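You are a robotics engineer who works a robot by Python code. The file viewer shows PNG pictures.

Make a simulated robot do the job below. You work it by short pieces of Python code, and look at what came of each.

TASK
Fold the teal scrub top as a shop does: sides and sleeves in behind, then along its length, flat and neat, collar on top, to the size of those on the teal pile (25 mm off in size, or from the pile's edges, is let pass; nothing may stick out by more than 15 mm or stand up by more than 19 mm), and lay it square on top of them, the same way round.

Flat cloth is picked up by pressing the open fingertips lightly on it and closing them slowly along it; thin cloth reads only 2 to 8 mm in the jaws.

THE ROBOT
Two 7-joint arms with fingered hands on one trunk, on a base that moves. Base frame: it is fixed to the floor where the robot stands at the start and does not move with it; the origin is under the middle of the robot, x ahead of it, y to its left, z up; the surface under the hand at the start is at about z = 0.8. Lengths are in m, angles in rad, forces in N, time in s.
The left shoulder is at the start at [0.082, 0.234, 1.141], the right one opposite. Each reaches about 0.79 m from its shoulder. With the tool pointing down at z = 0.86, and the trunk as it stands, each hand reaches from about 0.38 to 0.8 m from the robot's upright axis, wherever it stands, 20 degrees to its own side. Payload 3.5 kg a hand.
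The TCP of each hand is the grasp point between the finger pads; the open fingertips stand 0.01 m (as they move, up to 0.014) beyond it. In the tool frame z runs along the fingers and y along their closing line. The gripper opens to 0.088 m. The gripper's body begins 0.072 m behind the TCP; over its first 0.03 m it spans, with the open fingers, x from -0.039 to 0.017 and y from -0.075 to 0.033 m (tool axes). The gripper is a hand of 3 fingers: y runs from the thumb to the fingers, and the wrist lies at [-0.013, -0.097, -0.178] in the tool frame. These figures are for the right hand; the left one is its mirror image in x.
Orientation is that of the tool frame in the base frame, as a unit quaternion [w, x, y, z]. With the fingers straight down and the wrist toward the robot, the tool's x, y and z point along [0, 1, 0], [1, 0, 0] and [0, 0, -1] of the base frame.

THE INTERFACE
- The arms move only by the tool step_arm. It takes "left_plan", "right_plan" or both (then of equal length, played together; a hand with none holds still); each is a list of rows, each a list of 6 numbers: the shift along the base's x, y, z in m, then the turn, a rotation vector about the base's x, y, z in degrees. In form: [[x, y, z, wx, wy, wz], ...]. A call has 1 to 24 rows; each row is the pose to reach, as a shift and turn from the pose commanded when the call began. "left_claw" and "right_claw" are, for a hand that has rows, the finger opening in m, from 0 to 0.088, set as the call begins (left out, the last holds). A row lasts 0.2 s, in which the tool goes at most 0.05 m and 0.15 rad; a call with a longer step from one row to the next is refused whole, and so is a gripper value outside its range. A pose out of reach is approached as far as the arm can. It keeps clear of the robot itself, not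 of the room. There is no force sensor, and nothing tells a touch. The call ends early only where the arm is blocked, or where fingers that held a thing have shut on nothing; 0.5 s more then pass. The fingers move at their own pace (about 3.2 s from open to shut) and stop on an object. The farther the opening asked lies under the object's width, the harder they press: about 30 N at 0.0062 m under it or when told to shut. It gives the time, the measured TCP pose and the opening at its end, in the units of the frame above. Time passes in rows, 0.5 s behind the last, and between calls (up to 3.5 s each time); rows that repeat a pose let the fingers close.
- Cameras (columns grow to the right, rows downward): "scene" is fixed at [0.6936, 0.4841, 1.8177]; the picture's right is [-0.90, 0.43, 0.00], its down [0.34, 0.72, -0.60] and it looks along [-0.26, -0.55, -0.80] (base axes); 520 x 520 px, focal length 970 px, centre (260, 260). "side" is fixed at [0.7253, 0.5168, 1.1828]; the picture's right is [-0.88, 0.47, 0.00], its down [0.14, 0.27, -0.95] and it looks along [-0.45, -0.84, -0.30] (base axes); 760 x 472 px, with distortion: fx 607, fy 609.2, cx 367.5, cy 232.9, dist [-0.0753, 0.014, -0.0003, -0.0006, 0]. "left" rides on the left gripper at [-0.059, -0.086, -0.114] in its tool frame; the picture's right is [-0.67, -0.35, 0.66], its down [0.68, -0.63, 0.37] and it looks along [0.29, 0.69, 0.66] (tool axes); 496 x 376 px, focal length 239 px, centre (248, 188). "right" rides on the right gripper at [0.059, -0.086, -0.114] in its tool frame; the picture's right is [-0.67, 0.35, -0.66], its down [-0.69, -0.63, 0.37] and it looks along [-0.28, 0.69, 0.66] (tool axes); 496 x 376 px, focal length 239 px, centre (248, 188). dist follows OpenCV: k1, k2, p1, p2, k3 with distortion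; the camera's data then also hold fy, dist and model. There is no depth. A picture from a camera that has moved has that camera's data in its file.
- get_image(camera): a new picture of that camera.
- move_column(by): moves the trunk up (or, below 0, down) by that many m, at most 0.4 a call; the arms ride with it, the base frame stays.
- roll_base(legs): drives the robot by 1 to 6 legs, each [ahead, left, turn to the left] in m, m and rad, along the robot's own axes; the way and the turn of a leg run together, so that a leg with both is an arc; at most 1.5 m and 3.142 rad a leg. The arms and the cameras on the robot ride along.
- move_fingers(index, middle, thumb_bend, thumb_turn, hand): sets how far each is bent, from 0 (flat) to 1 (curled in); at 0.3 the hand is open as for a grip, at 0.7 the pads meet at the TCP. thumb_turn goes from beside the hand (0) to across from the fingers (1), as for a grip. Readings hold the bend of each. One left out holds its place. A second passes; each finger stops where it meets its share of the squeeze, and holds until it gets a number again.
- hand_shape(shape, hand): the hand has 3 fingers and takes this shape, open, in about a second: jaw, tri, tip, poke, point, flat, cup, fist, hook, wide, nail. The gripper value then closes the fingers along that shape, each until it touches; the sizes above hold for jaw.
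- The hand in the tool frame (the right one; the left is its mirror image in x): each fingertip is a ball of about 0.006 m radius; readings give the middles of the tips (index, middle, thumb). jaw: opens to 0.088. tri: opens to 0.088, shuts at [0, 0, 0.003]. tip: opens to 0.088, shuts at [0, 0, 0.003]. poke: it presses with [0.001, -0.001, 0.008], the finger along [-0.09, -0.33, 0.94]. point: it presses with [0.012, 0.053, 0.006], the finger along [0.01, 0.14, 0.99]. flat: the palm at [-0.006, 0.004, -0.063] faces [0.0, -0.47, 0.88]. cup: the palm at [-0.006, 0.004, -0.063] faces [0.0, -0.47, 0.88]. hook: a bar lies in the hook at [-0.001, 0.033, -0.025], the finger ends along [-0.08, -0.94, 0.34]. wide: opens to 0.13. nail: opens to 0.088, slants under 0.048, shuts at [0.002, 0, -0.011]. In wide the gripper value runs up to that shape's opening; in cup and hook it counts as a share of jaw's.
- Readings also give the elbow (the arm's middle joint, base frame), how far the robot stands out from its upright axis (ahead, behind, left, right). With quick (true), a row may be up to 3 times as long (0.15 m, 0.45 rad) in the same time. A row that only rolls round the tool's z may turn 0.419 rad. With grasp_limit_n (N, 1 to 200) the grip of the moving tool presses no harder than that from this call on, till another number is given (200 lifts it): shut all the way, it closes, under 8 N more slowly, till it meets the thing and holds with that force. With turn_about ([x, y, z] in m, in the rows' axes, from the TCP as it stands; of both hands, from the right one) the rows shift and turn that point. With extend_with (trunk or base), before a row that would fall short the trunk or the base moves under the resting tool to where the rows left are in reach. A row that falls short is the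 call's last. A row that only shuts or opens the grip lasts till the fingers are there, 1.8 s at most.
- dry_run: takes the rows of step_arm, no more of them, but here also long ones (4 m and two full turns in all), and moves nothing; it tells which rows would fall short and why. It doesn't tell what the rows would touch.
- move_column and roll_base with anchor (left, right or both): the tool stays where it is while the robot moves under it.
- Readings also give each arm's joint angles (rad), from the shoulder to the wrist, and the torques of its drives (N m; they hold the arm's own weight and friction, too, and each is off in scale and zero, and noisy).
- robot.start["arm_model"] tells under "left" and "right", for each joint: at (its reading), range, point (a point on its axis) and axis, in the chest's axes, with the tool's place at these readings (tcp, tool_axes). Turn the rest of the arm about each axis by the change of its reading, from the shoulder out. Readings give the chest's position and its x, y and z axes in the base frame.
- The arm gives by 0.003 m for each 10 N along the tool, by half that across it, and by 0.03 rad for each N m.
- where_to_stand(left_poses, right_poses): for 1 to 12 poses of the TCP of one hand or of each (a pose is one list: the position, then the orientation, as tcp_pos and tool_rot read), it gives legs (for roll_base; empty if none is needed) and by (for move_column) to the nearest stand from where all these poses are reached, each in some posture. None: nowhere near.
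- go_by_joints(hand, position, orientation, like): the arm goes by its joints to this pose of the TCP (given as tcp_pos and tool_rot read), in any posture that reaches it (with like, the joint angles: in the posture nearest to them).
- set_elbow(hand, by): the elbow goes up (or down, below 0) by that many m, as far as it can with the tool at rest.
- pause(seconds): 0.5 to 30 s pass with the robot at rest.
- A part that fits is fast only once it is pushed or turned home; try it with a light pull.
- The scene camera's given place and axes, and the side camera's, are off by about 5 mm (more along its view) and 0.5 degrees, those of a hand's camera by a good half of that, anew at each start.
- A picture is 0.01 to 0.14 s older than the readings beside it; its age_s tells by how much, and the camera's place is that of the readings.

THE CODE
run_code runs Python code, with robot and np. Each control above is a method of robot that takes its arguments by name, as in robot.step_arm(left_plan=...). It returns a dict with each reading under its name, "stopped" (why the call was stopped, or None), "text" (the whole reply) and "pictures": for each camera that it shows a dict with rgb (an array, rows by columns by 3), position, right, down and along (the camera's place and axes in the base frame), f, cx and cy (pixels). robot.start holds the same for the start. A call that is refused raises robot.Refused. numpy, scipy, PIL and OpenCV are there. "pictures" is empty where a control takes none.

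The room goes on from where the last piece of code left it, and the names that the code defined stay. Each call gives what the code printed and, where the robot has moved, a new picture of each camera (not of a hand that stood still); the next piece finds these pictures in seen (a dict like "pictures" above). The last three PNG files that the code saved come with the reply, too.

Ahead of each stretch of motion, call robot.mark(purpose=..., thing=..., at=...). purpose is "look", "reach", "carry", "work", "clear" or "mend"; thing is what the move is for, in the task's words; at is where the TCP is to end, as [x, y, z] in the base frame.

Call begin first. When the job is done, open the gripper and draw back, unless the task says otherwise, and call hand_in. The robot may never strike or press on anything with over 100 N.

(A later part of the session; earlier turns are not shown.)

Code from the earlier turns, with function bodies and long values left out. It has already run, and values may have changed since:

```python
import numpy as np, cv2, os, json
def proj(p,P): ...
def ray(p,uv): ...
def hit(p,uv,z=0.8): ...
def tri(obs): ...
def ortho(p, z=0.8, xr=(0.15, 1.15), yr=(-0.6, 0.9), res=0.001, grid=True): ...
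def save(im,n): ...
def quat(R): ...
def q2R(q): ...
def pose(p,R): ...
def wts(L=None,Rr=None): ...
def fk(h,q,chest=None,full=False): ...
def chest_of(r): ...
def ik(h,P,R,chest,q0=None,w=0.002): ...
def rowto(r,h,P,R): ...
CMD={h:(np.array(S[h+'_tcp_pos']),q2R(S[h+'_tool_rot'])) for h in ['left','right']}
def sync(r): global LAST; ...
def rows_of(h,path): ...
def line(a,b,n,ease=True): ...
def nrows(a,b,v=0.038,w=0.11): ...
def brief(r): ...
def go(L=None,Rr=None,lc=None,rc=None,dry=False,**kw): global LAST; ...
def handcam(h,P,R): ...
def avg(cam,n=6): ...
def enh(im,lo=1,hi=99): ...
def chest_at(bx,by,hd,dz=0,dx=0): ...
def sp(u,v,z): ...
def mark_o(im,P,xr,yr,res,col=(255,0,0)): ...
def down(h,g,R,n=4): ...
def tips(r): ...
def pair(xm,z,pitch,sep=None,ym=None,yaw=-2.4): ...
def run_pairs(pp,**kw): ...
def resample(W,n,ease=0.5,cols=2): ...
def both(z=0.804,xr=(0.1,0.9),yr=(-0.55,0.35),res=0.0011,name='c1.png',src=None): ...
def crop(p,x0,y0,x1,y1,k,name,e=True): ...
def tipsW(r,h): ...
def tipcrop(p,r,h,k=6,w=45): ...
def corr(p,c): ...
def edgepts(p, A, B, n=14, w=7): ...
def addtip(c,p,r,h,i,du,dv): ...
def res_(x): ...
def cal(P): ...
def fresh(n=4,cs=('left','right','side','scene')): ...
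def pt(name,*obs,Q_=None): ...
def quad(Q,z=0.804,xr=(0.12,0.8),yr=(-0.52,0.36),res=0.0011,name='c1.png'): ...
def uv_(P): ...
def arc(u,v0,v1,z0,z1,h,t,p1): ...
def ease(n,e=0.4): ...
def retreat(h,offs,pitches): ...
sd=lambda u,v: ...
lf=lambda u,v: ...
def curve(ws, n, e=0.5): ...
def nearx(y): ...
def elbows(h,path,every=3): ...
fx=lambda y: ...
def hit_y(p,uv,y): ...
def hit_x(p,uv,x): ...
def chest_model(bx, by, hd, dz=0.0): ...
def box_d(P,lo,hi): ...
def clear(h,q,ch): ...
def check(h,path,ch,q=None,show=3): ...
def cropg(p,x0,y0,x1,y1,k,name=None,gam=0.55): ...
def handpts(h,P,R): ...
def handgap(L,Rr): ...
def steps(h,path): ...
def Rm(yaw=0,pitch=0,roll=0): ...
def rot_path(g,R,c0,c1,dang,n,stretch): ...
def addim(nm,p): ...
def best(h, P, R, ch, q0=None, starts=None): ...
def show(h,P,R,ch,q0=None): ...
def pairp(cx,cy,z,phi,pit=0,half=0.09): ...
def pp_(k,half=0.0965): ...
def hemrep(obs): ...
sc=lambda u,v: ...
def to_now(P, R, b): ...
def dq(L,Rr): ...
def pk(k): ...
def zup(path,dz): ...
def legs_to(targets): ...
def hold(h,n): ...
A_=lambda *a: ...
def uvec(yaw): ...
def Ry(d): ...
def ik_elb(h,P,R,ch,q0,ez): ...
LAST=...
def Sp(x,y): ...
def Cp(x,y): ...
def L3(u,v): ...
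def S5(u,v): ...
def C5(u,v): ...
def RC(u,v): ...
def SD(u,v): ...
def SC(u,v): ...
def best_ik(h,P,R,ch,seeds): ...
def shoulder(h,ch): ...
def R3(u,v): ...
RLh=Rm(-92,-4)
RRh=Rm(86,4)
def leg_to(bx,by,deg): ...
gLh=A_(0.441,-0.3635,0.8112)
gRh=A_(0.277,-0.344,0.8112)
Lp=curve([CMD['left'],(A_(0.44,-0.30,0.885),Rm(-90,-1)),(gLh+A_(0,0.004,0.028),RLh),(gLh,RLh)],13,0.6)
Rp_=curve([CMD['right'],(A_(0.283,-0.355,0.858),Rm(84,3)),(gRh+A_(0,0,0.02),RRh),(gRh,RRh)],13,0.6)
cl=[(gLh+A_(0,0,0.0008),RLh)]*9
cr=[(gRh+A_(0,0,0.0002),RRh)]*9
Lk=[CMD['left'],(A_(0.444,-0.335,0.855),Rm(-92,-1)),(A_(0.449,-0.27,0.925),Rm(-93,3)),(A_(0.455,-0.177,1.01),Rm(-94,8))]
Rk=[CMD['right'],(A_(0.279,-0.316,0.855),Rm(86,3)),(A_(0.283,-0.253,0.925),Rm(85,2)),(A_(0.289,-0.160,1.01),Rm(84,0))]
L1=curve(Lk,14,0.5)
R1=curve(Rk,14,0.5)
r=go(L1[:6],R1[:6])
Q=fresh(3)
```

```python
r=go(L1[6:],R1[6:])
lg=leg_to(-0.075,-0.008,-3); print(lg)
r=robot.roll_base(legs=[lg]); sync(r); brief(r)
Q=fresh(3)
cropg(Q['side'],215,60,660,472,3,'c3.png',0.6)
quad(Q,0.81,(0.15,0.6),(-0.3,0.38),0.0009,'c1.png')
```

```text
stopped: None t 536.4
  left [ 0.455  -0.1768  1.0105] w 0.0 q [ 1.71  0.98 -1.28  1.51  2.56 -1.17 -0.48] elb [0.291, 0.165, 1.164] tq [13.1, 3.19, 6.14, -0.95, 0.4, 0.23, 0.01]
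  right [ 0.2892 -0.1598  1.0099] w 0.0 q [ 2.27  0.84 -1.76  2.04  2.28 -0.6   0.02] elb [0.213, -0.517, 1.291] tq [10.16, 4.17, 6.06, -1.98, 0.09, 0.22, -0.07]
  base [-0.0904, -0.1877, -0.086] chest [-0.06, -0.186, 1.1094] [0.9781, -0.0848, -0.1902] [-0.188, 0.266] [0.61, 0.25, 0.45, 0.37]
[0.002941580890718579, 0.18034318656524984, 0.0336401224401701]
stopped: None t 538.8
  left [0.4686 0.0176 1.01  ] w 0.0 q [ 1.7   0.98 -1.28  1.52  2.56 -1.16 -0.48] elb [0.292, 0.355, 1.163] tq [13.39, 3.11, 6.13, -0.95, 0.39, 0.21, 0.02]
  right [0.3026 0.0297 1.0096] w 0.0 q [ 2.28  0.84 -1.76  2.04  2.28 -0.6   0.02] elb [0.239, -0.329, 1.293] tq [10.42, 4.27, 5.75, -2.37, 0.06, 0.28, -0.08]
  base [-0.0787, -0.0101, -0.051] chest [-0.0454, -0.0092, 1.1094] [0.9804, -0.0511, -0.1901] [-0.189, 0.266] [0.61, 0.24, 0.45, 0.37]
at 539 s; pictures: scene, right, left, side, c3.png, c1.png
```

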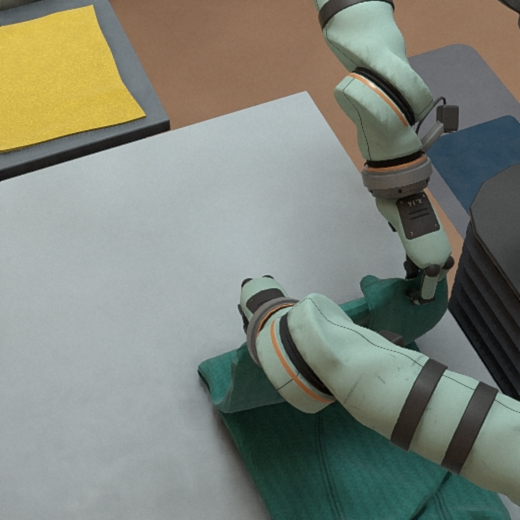

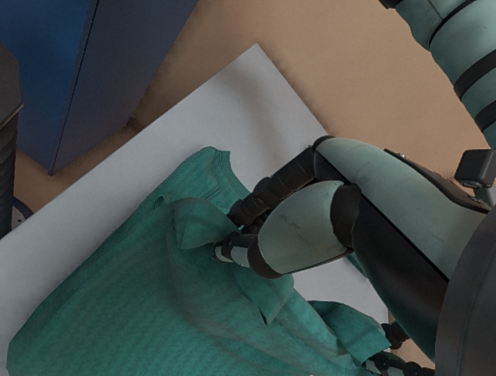

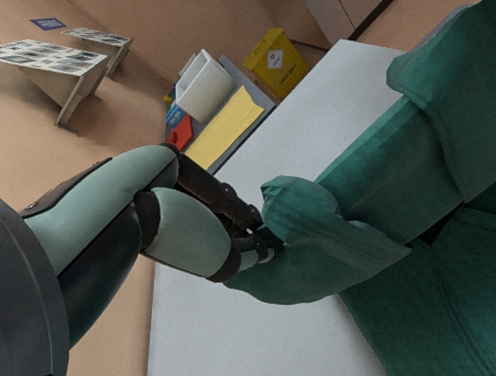

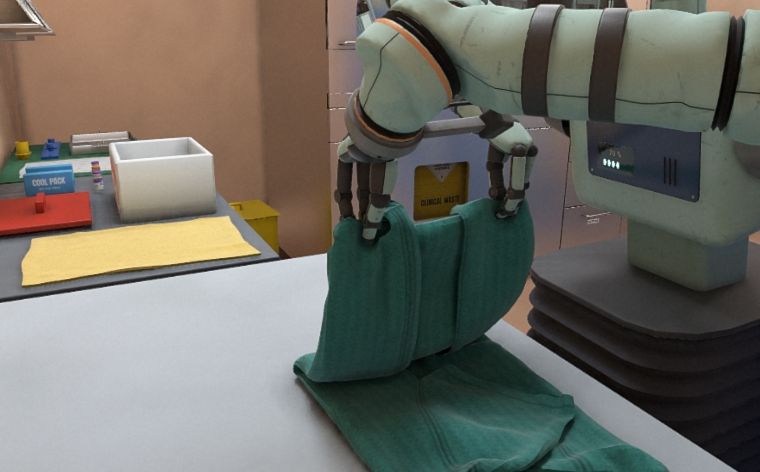

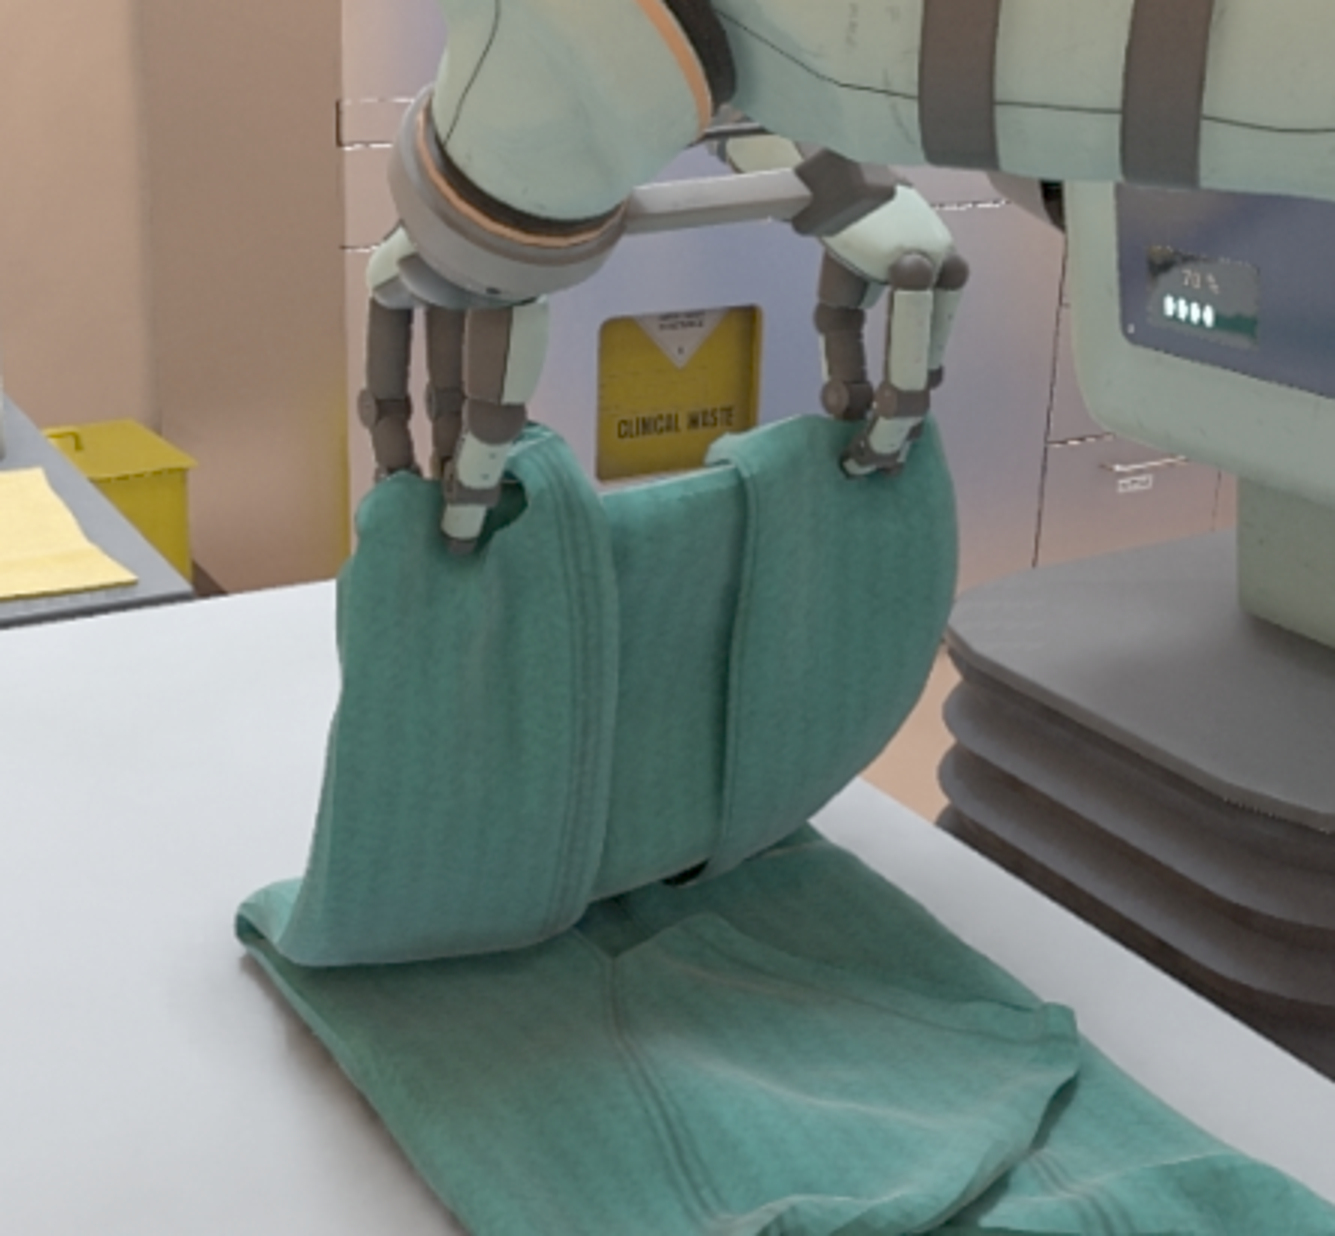

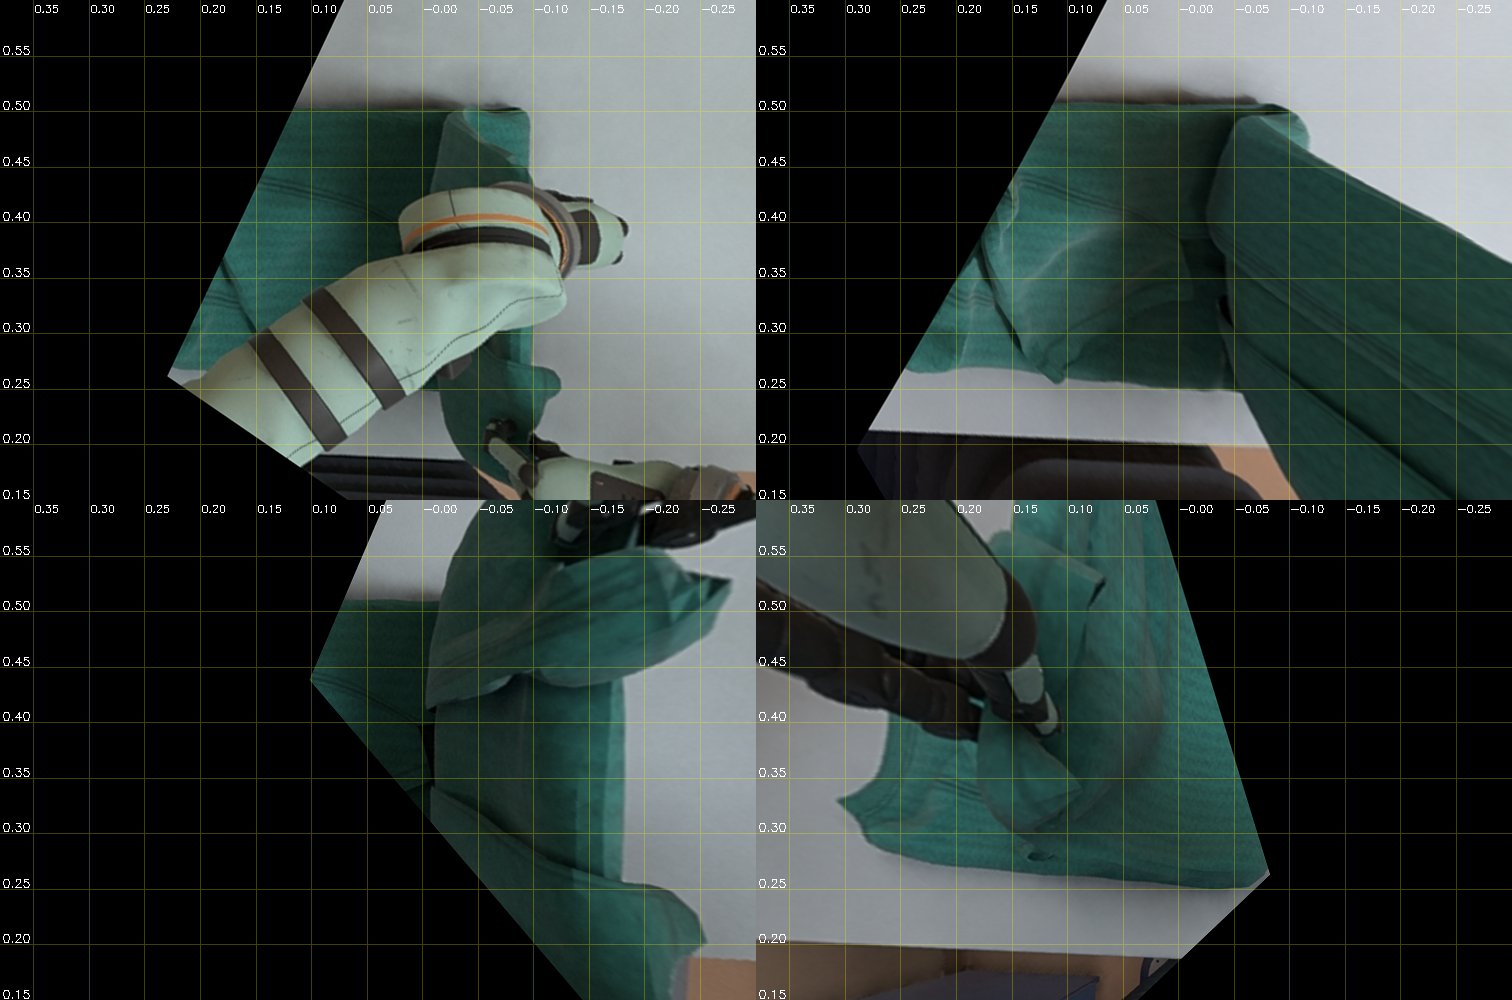

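```python
Lk=[CMD['left'],(A_(0.476,0.092,0.958),Rm(-94,12)),(A_(0.482,0.152,0.897),Rm(-94,16)),(A_(0.485,0.183,0.853),Rm(-94,18))]
Rk=[CMD['right'],(A_(0.309,0.104,0.958),Rm(85,-1)),(A_(0.315,0.164,0.897),Rm(85,-3)),(A_(0.318,0.195,0.853),Rm(85,-5))]
L2=curve(Lk,13,0.5); R2=curve(Rk,13,0.5)
print(dq(L2,R2)); print(steps('left',L2),steps('right',R2)); handgap(L2,R2)
check('left',L2,chest_of(LAST),show=6); check('right',R2,chest_of(LAST),show=6)
ext=[(A_(0.486,0.205,0.838),Rm(-94,18))],[(A_(0.319,0.217,0.838),Rm(85,-5))]
print(dq(L2+ext[0],R2+ext[1]))
```

```text
every row is in reach
left 13 max step 0.022 0.018
right 13 max step 0.022 0.011
True True
hand gap [0.077 0.077 0.077 0.077 0.078 0.078 0.078 0.078 0.078 0.078 0.078 0.078
 0.078]
   left [0.47 0.03 1.  ] err 0.0 0.0 elb [0.29 0.36 1.16] clr [0.11 0.24 0.36 0.12] q [ 1.7  1.  -1.3  1.5  2.6 -1.2 -0.5]
   left [0.48 0.12 0.93] err 0.0 0.0 elb [0.26 0.41 1.1 ] clr [0.09 0.16 0.31 0.14] q [ 1.4  1.1 -1.2  1.5  2.7 -1.2 -0.9]
   left [0.48 0.18 0.85] err 0.0 0.0 elb [0.24 0.42 1.06] clr [0.08 0.08 0.3  0.14] q [ 1.2  1.1 -1.1  1.3  2.8 -1.3 -1.2]
left worst clear (cab,tab,wall,body) [0.08 0.08 0.3  0.12] maxerr 0.0
   right [0.3  0.04 1.  ] err 0.0 0.0 elb [ 0.25 -0.32  1.29] clr [0.44 0.25 0.74 0.08] q [ 2.3  0.8 -1.8  2.   2.3 -0.6  0. ]
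   right [0.31 0.13 0.93] err 0.0 0.0 elb [ 0.27 -0.21  1.26] clr [0.36 0.18 0.65 0.04] q [ 2.2  0.4 -1.9  1.7  2.1 -0.4  0.1]
   right [0.32 0.2  0.85] err 0.0 0.0 elb [ 0.27 -0.13  1.19] clr [0.32 0.11 0.58 0.01] q [ 2.1  0.1 -1.9  1.4  2.2 -0.5  0.1]
right worst clear (cab,tab,wall,body) [0.32 0.11 0.58 0.01] maxerr 0.0
every row is in reach
at 539 s; pictures: scene, side
```

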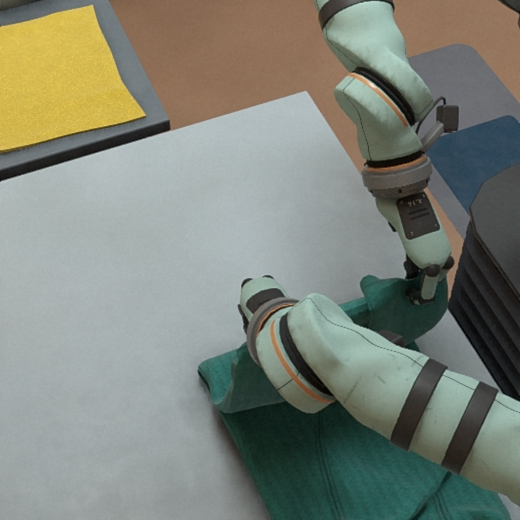

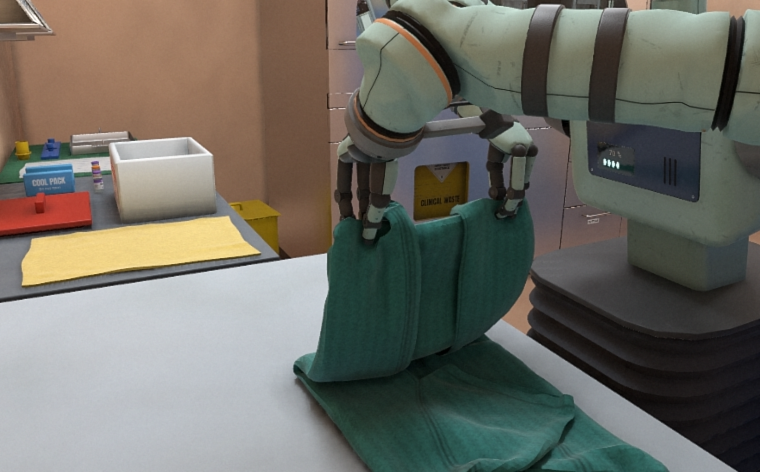

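```python
r=go(L2,R2)
Q=fresh(4)
cropg(Q['side'],270,250,700,472,3,'c3.png',0.6)
quad(Q,0.815,(0.2,0.6),(-0.15,0.38),0.0007,'c1.png')
```

```text
stopped: None t 542.5
  left [0.4841 0.1829 0.8526] w 0.0 q [ 1.02  1.01 -0.78  1.27  2.63 -1.49 -0.97] elb [0.233, 0.42, 1.019] tq [11.96, 5.57, 5.2, 1.13, 0.49, 0.13, 0.03]
  right [0.3174 0.1949 0.8528] w 0.0 q [ 2.11  0.09 -1.88  1.4   2.14 -0.49  0.12] elb [0.273, -0.131, 1.189] tq [11.71, 7.1, 5.24, -2.24, 0.0, 0.28, -0.03]
  base [-0.0787, -0.0103, -0.051] chest [-0.0456, -0.0082, 1.1095] [0.9805, -0.0514, -0.1897] [-0.189, 0.266] [0.62, 0.24, 0.52, 0.31]
at 543 s; pictures: scene, right, left, side, c3.png, c1.png
```

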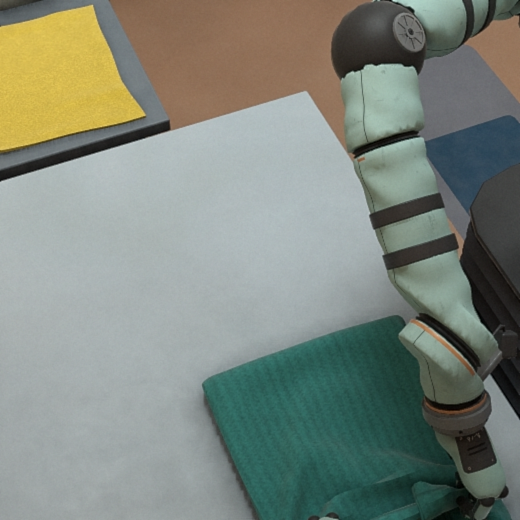

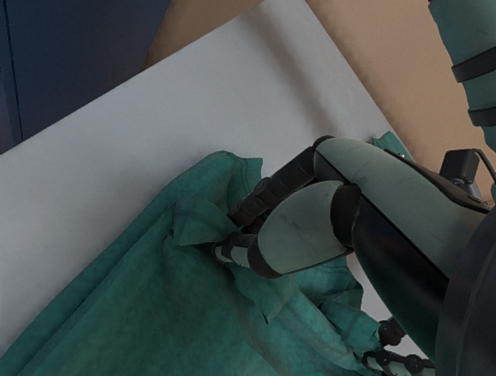

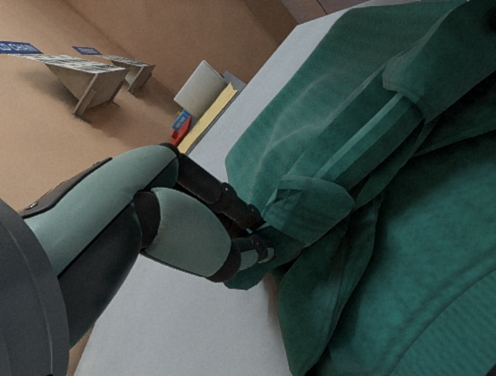

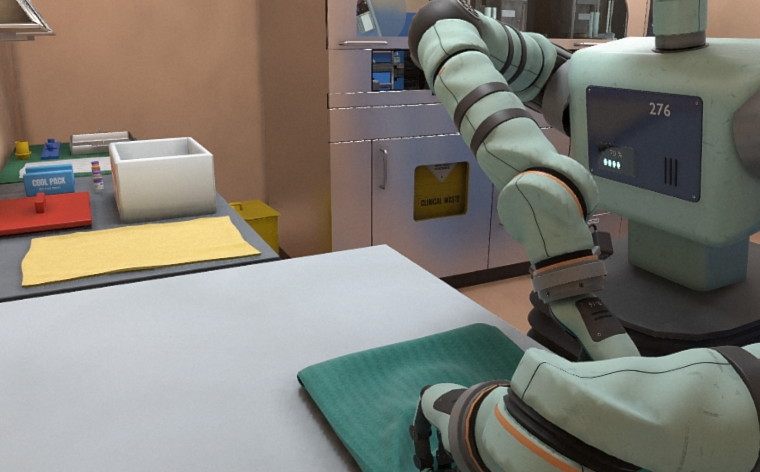

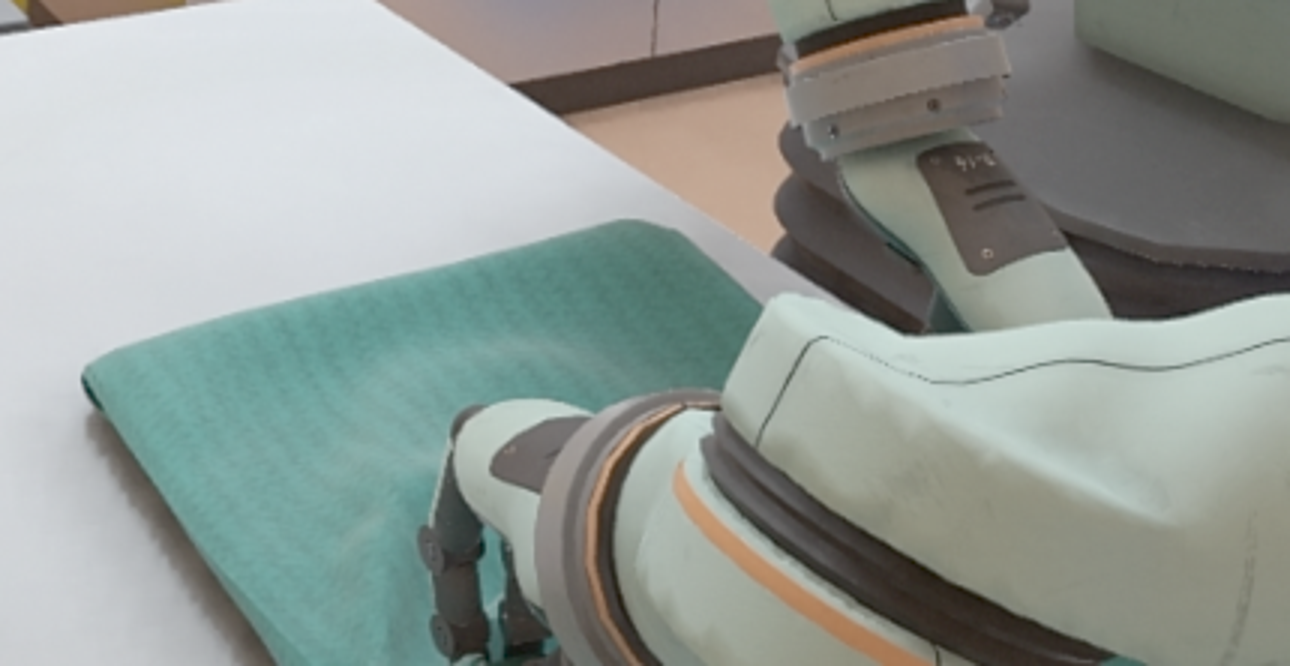

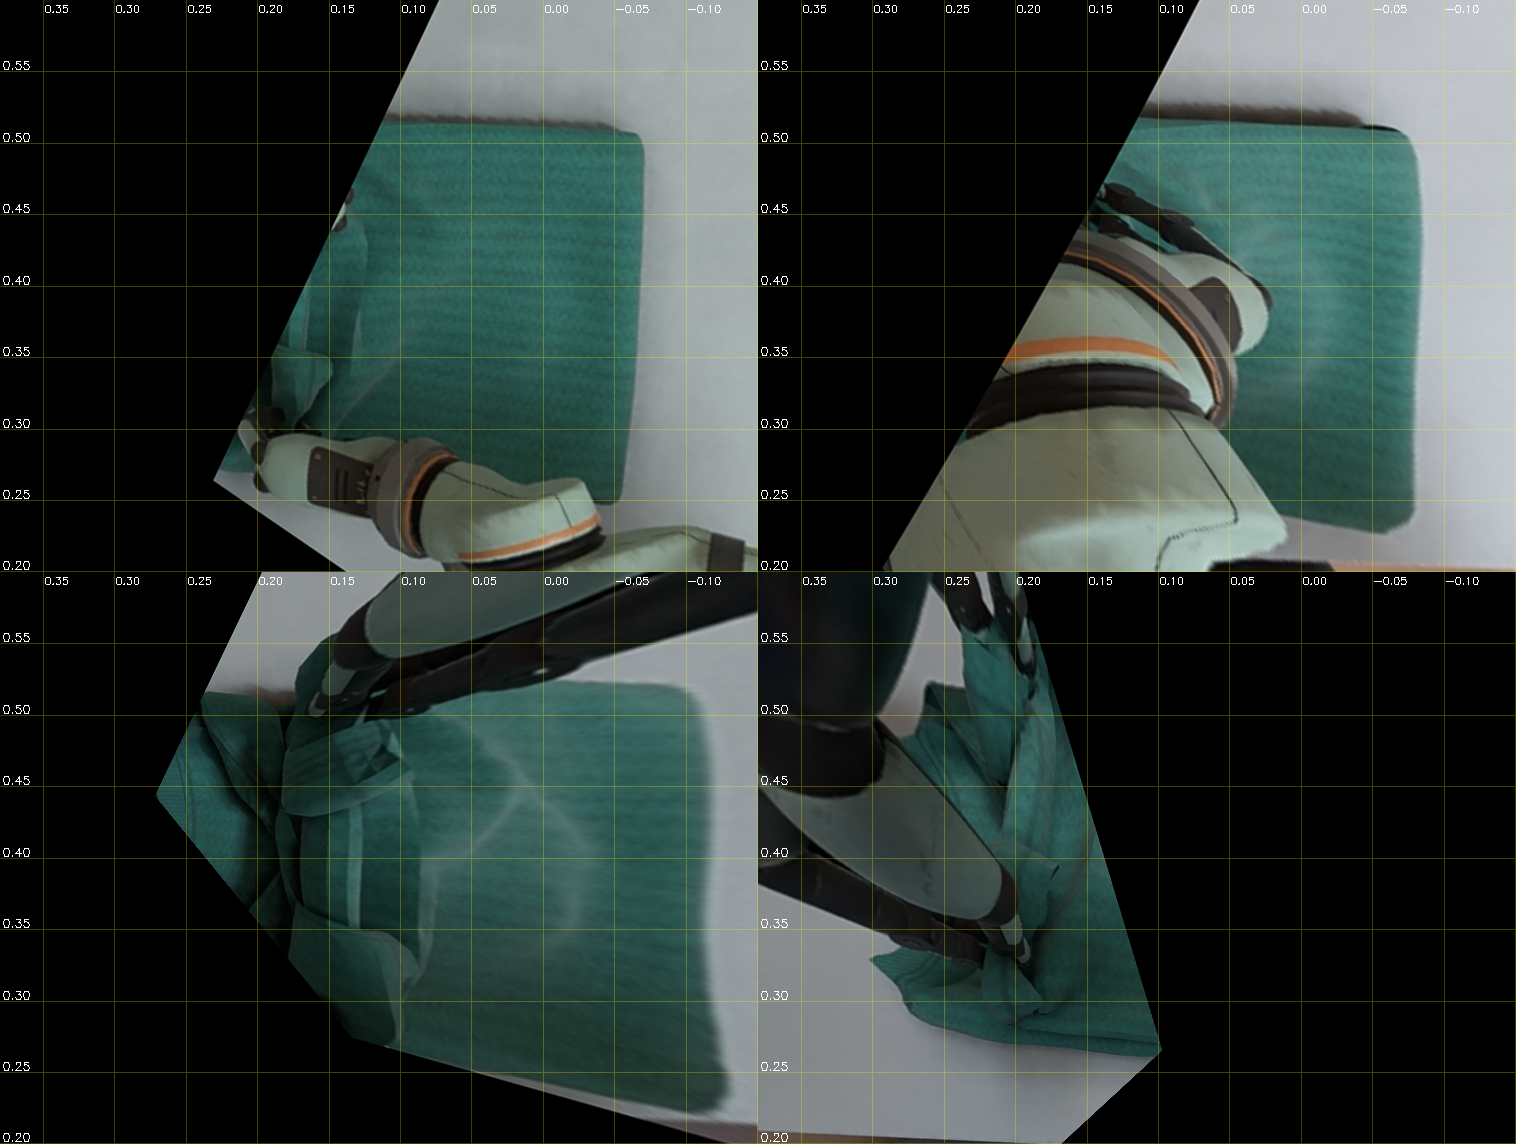

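```python
eL=(A_(0.480,0.192,0.841),Rm(-94,20)); eR=(A_(0.313,0.204,0.839),Rm(85,-7))
L3_=line(CMD['left'],eL,3); R3_=line(CMD['right'],eR,3)
r=go(L3_,R3_)
robot.mark(purpose='clear',thing='hem of the scrub top',at=[0.483,0.225,0.846])
a=A_(0.07,0.9976,0)
L4=[(eL[0]+a*0.0035*k+A_(0,0,0.0006*k),Rm(-94,20-2*k)) for k in range(1,7)]
R4_=[(eR[0]+a*0.0035*k+A_(0,0,0.0006*k),Rm(85,-7+1.3*k)) for k in range(1,7)]
print(dq(L4,R4_))
r=go(L4,R4_,lc=0.03,rc=0.03)
Q=fresh(3)
cropg(Q['right'],80,100,440,376,4,'c1.png',0.55)
cropg(Q['left'],150,0,496,376,3,'c2.png',0.55)
```

```text
stopped: None t 544.2
  left [0.4798 0.1918 0.8406] w 0.0 q [ 0.94  0.98 -0.69  1.24  2.63 -1.54 -0.99] elb [0.225, 0.419, 1.002] tq [11.58, 5.87, 5.06, 1.44, 0.53, 0.09, 0.02]
  right [0.3133 0.2041 0.839 ] w 0.0 q [ 2.08  0.04 -1.86  1.33  2.11 -0.55  0.16] elb [0.271, -0.119, 1.173] tq [11.88, 6.96, 5.3, -1.7, -0.01, 0.32, -0.01]
  base [-0.0787, -0.0103, -0.051] chest [-0.0454, -0.0081, 1.1095] [0.9805, -0.0515, -0.1898] [-0.189, 0.266] [0.62, 0.24, 0.52, 0.31]
every row is in reach
stopped: None t 546.4
  left [0.4816 0.2127 0.8441] w 0.0301 q [ 1.01  1.04 -0.76  1.31  2.49 -1.54 -0.87] elb [0.229, 0.427, 1.025] tq [11.68, 5.41, 5.12, 1.11, 0.53, 0.08, -0.03]
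  right [0.3141 0.225  0.8426] w 0.0312 q [ 2.06  0.04 -1.86  1.34  2.01 -0.39  0.17] elb [0.273, -0.121, 1.167] tq [11.55, 6.02, 5.73, -2.28, 0.09, 0.21, -0.06]
  base [-0.0787, -0.0103, -0.051] chest [-0.0457, -0.008, 1.1096] [0.9805, -0.0515, -0.1896] [-0.189, 0.266] [0.62, 0.24, 0.52, 0.31]
at 546 s; pictures: scene, right, left, side, c1.png, c2.png
```

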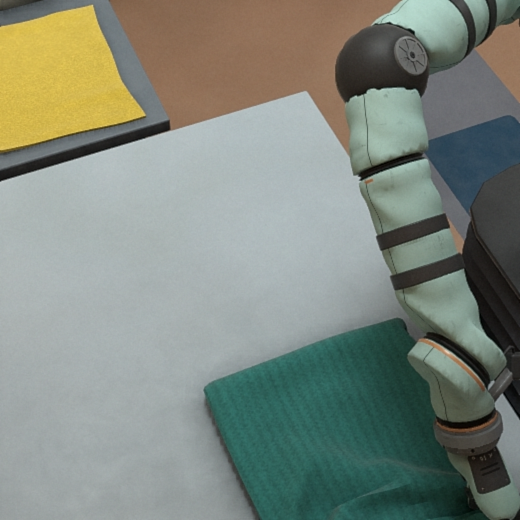

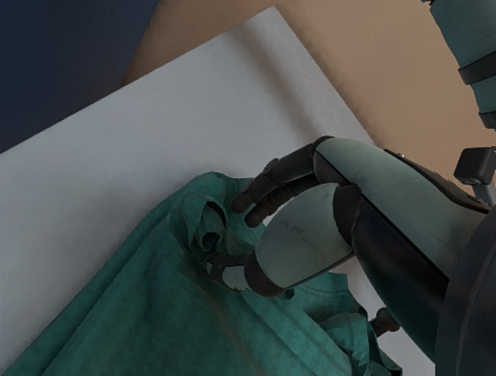

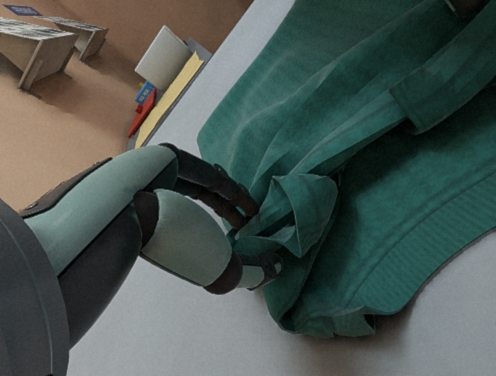

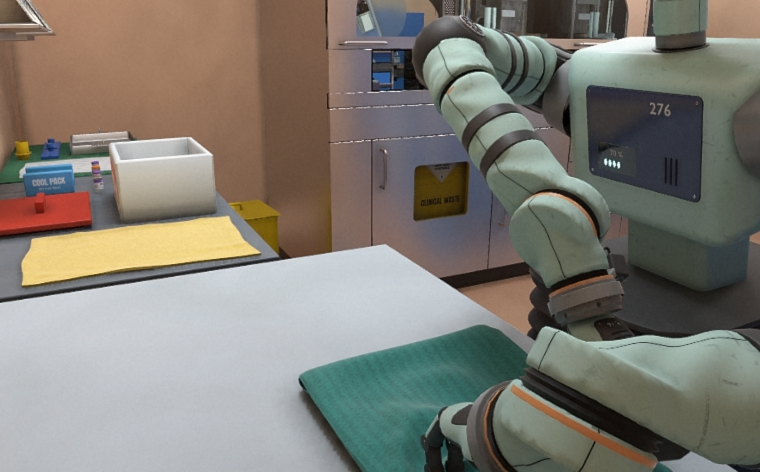

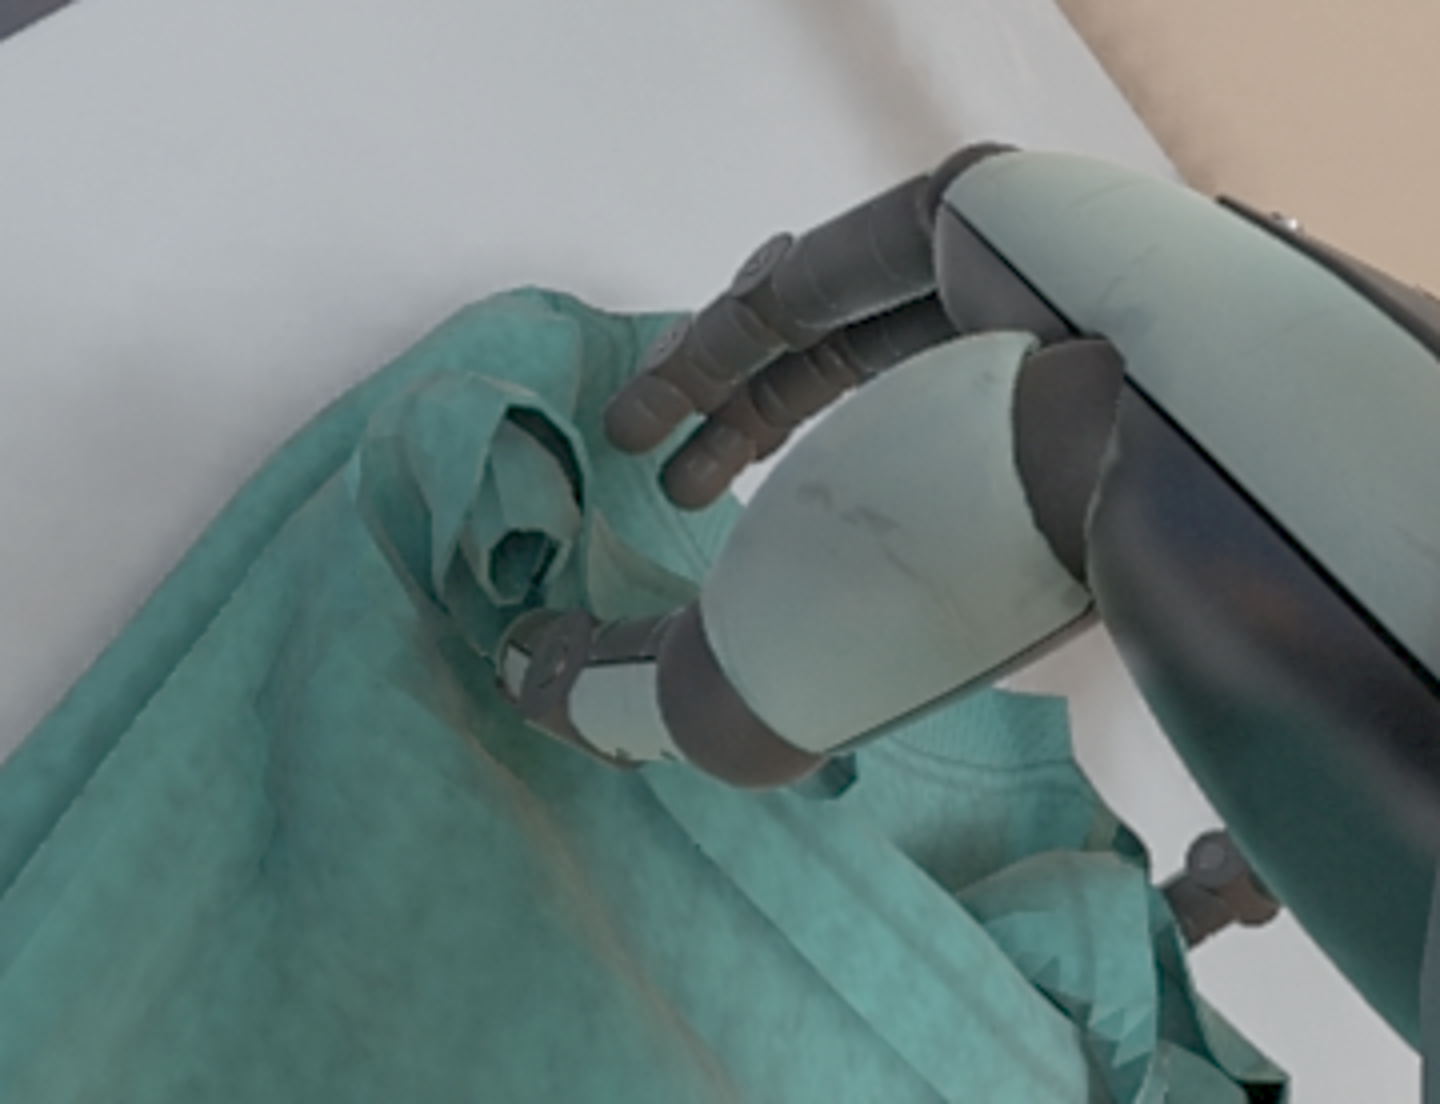

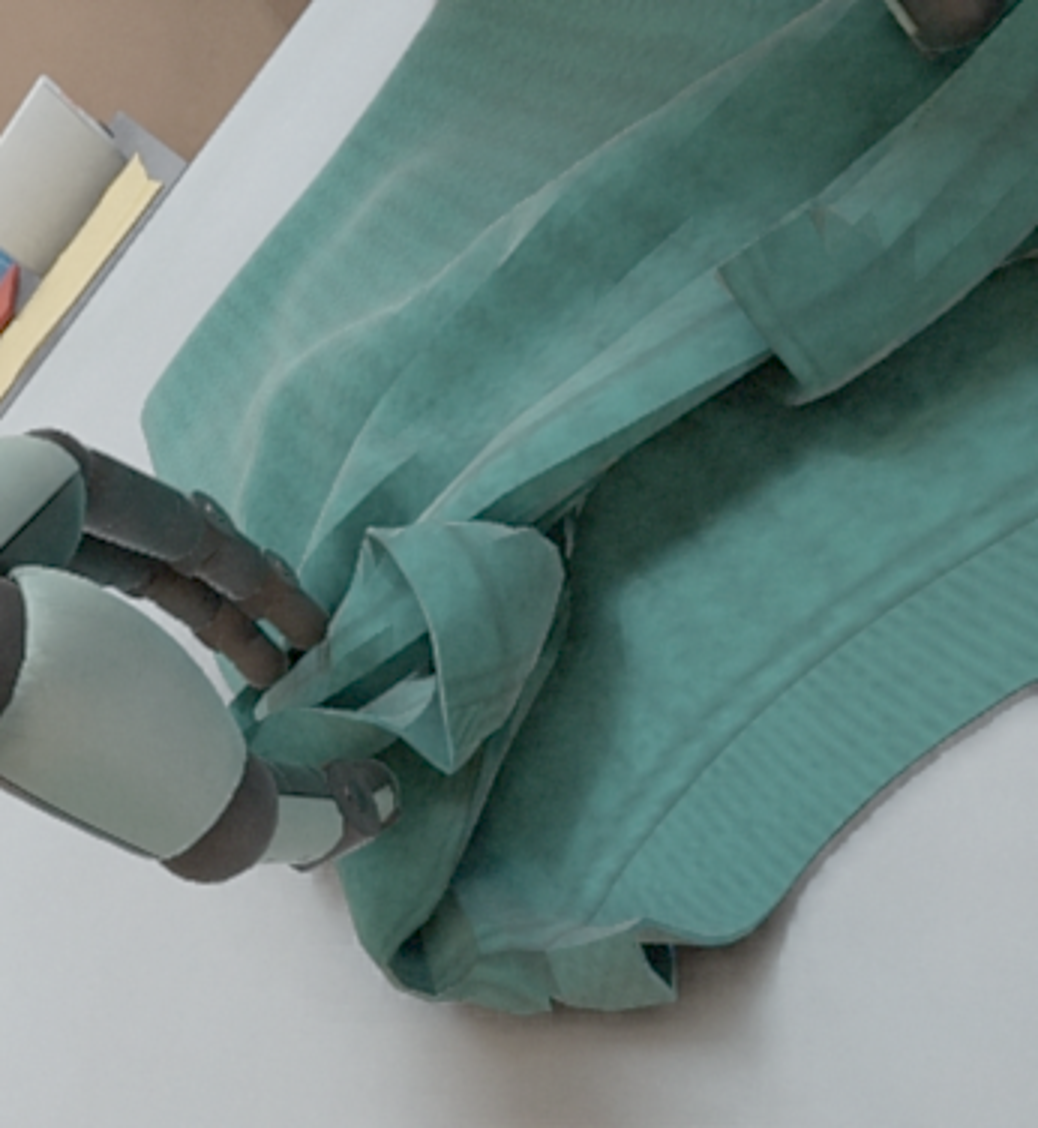

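```python
robot.mark(purpose='work',thing='hem of the scrub top (stroke its edge flat)',at=[0.486,0.28,0.842])
pL=CMD['left'][0]; pR=CMD['right'][0]
zs=[0.845,0.8455,0.845,0.843,0.841,0.839,0.8385]
L5=[(np.r_[(pL+a*0.0095*(k+1))[:2],zs[k]],Rm(-94,8-1.8*(k+1))) for k in range(7)]
R5=[(np.r_[(pR+a*0.0095*(k+1))[:2],zs[k]-0.001],Rm(85,1+1.0*(k+1))) for k in range(7)]
print(dq(L5,R5)); check('left',L5,chest_of(LAST),show=6)
r=go(L5,R5)
Q=fresh(3)
cropg(Q['right'],80,100,440,376,4,'c1.png',0.55)
cropg(Q['left'],150,0,496,376,3,'c2.png',0.55)
```

```text
every row is in reach
   left [0.48 0.22 0.84] err 0.0 0.0 elb [0.23 0.43 1.03] clr [0.07 0.09 0.29 0.14] q [ 1.   1.1 -0.8  1.3  2.5 -1.6 -0.9]
   left [0.49 0.28 0.84] err 0.0 0.0 elb [0.23 0.44 1.04] clr [0.07 0.09 0.28 0.15] q [ 1.1  1.1 -0.8  1.3  2.4 -1.6 -0.9]
left worst clear (cab,tab,wall,body) [0.07 0.09 0.28 0.14] maxerr 0.0
stopped: None t 549.2
  left [0.4863 0.2793 0.838 ] w 0.0301 q [ 1.05  1.12 -0.82  1.27  2.4  -1.64 -0.84] elb [0.225, 0.437, 1.046] tq [11.25, 6.0, 5.37, 0.85, 0.41, 0.09, -0.03]
  right [0.3193 0.2915 0.8378] w 0.0312 q [ 1.79 -0.11 -1.59  1.06  1.78 -0.55  0.13] elb [0.264, -0.102, 1.087] tq [11.66, 4.48, 6.06, -0.31, 0.02, 0.24, -0.02]
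  base [-0.0787, -0.0103, -0.051] chest [-0.0458, -0.0077, 1.1103] [0.9807, -0.0515, -0.1888] [-0.189, 0.266] [0.62, 0.24, 0.53, 0.31]
at 549 s; pictures: scene, right, left, side, c1.png, c2.png
```

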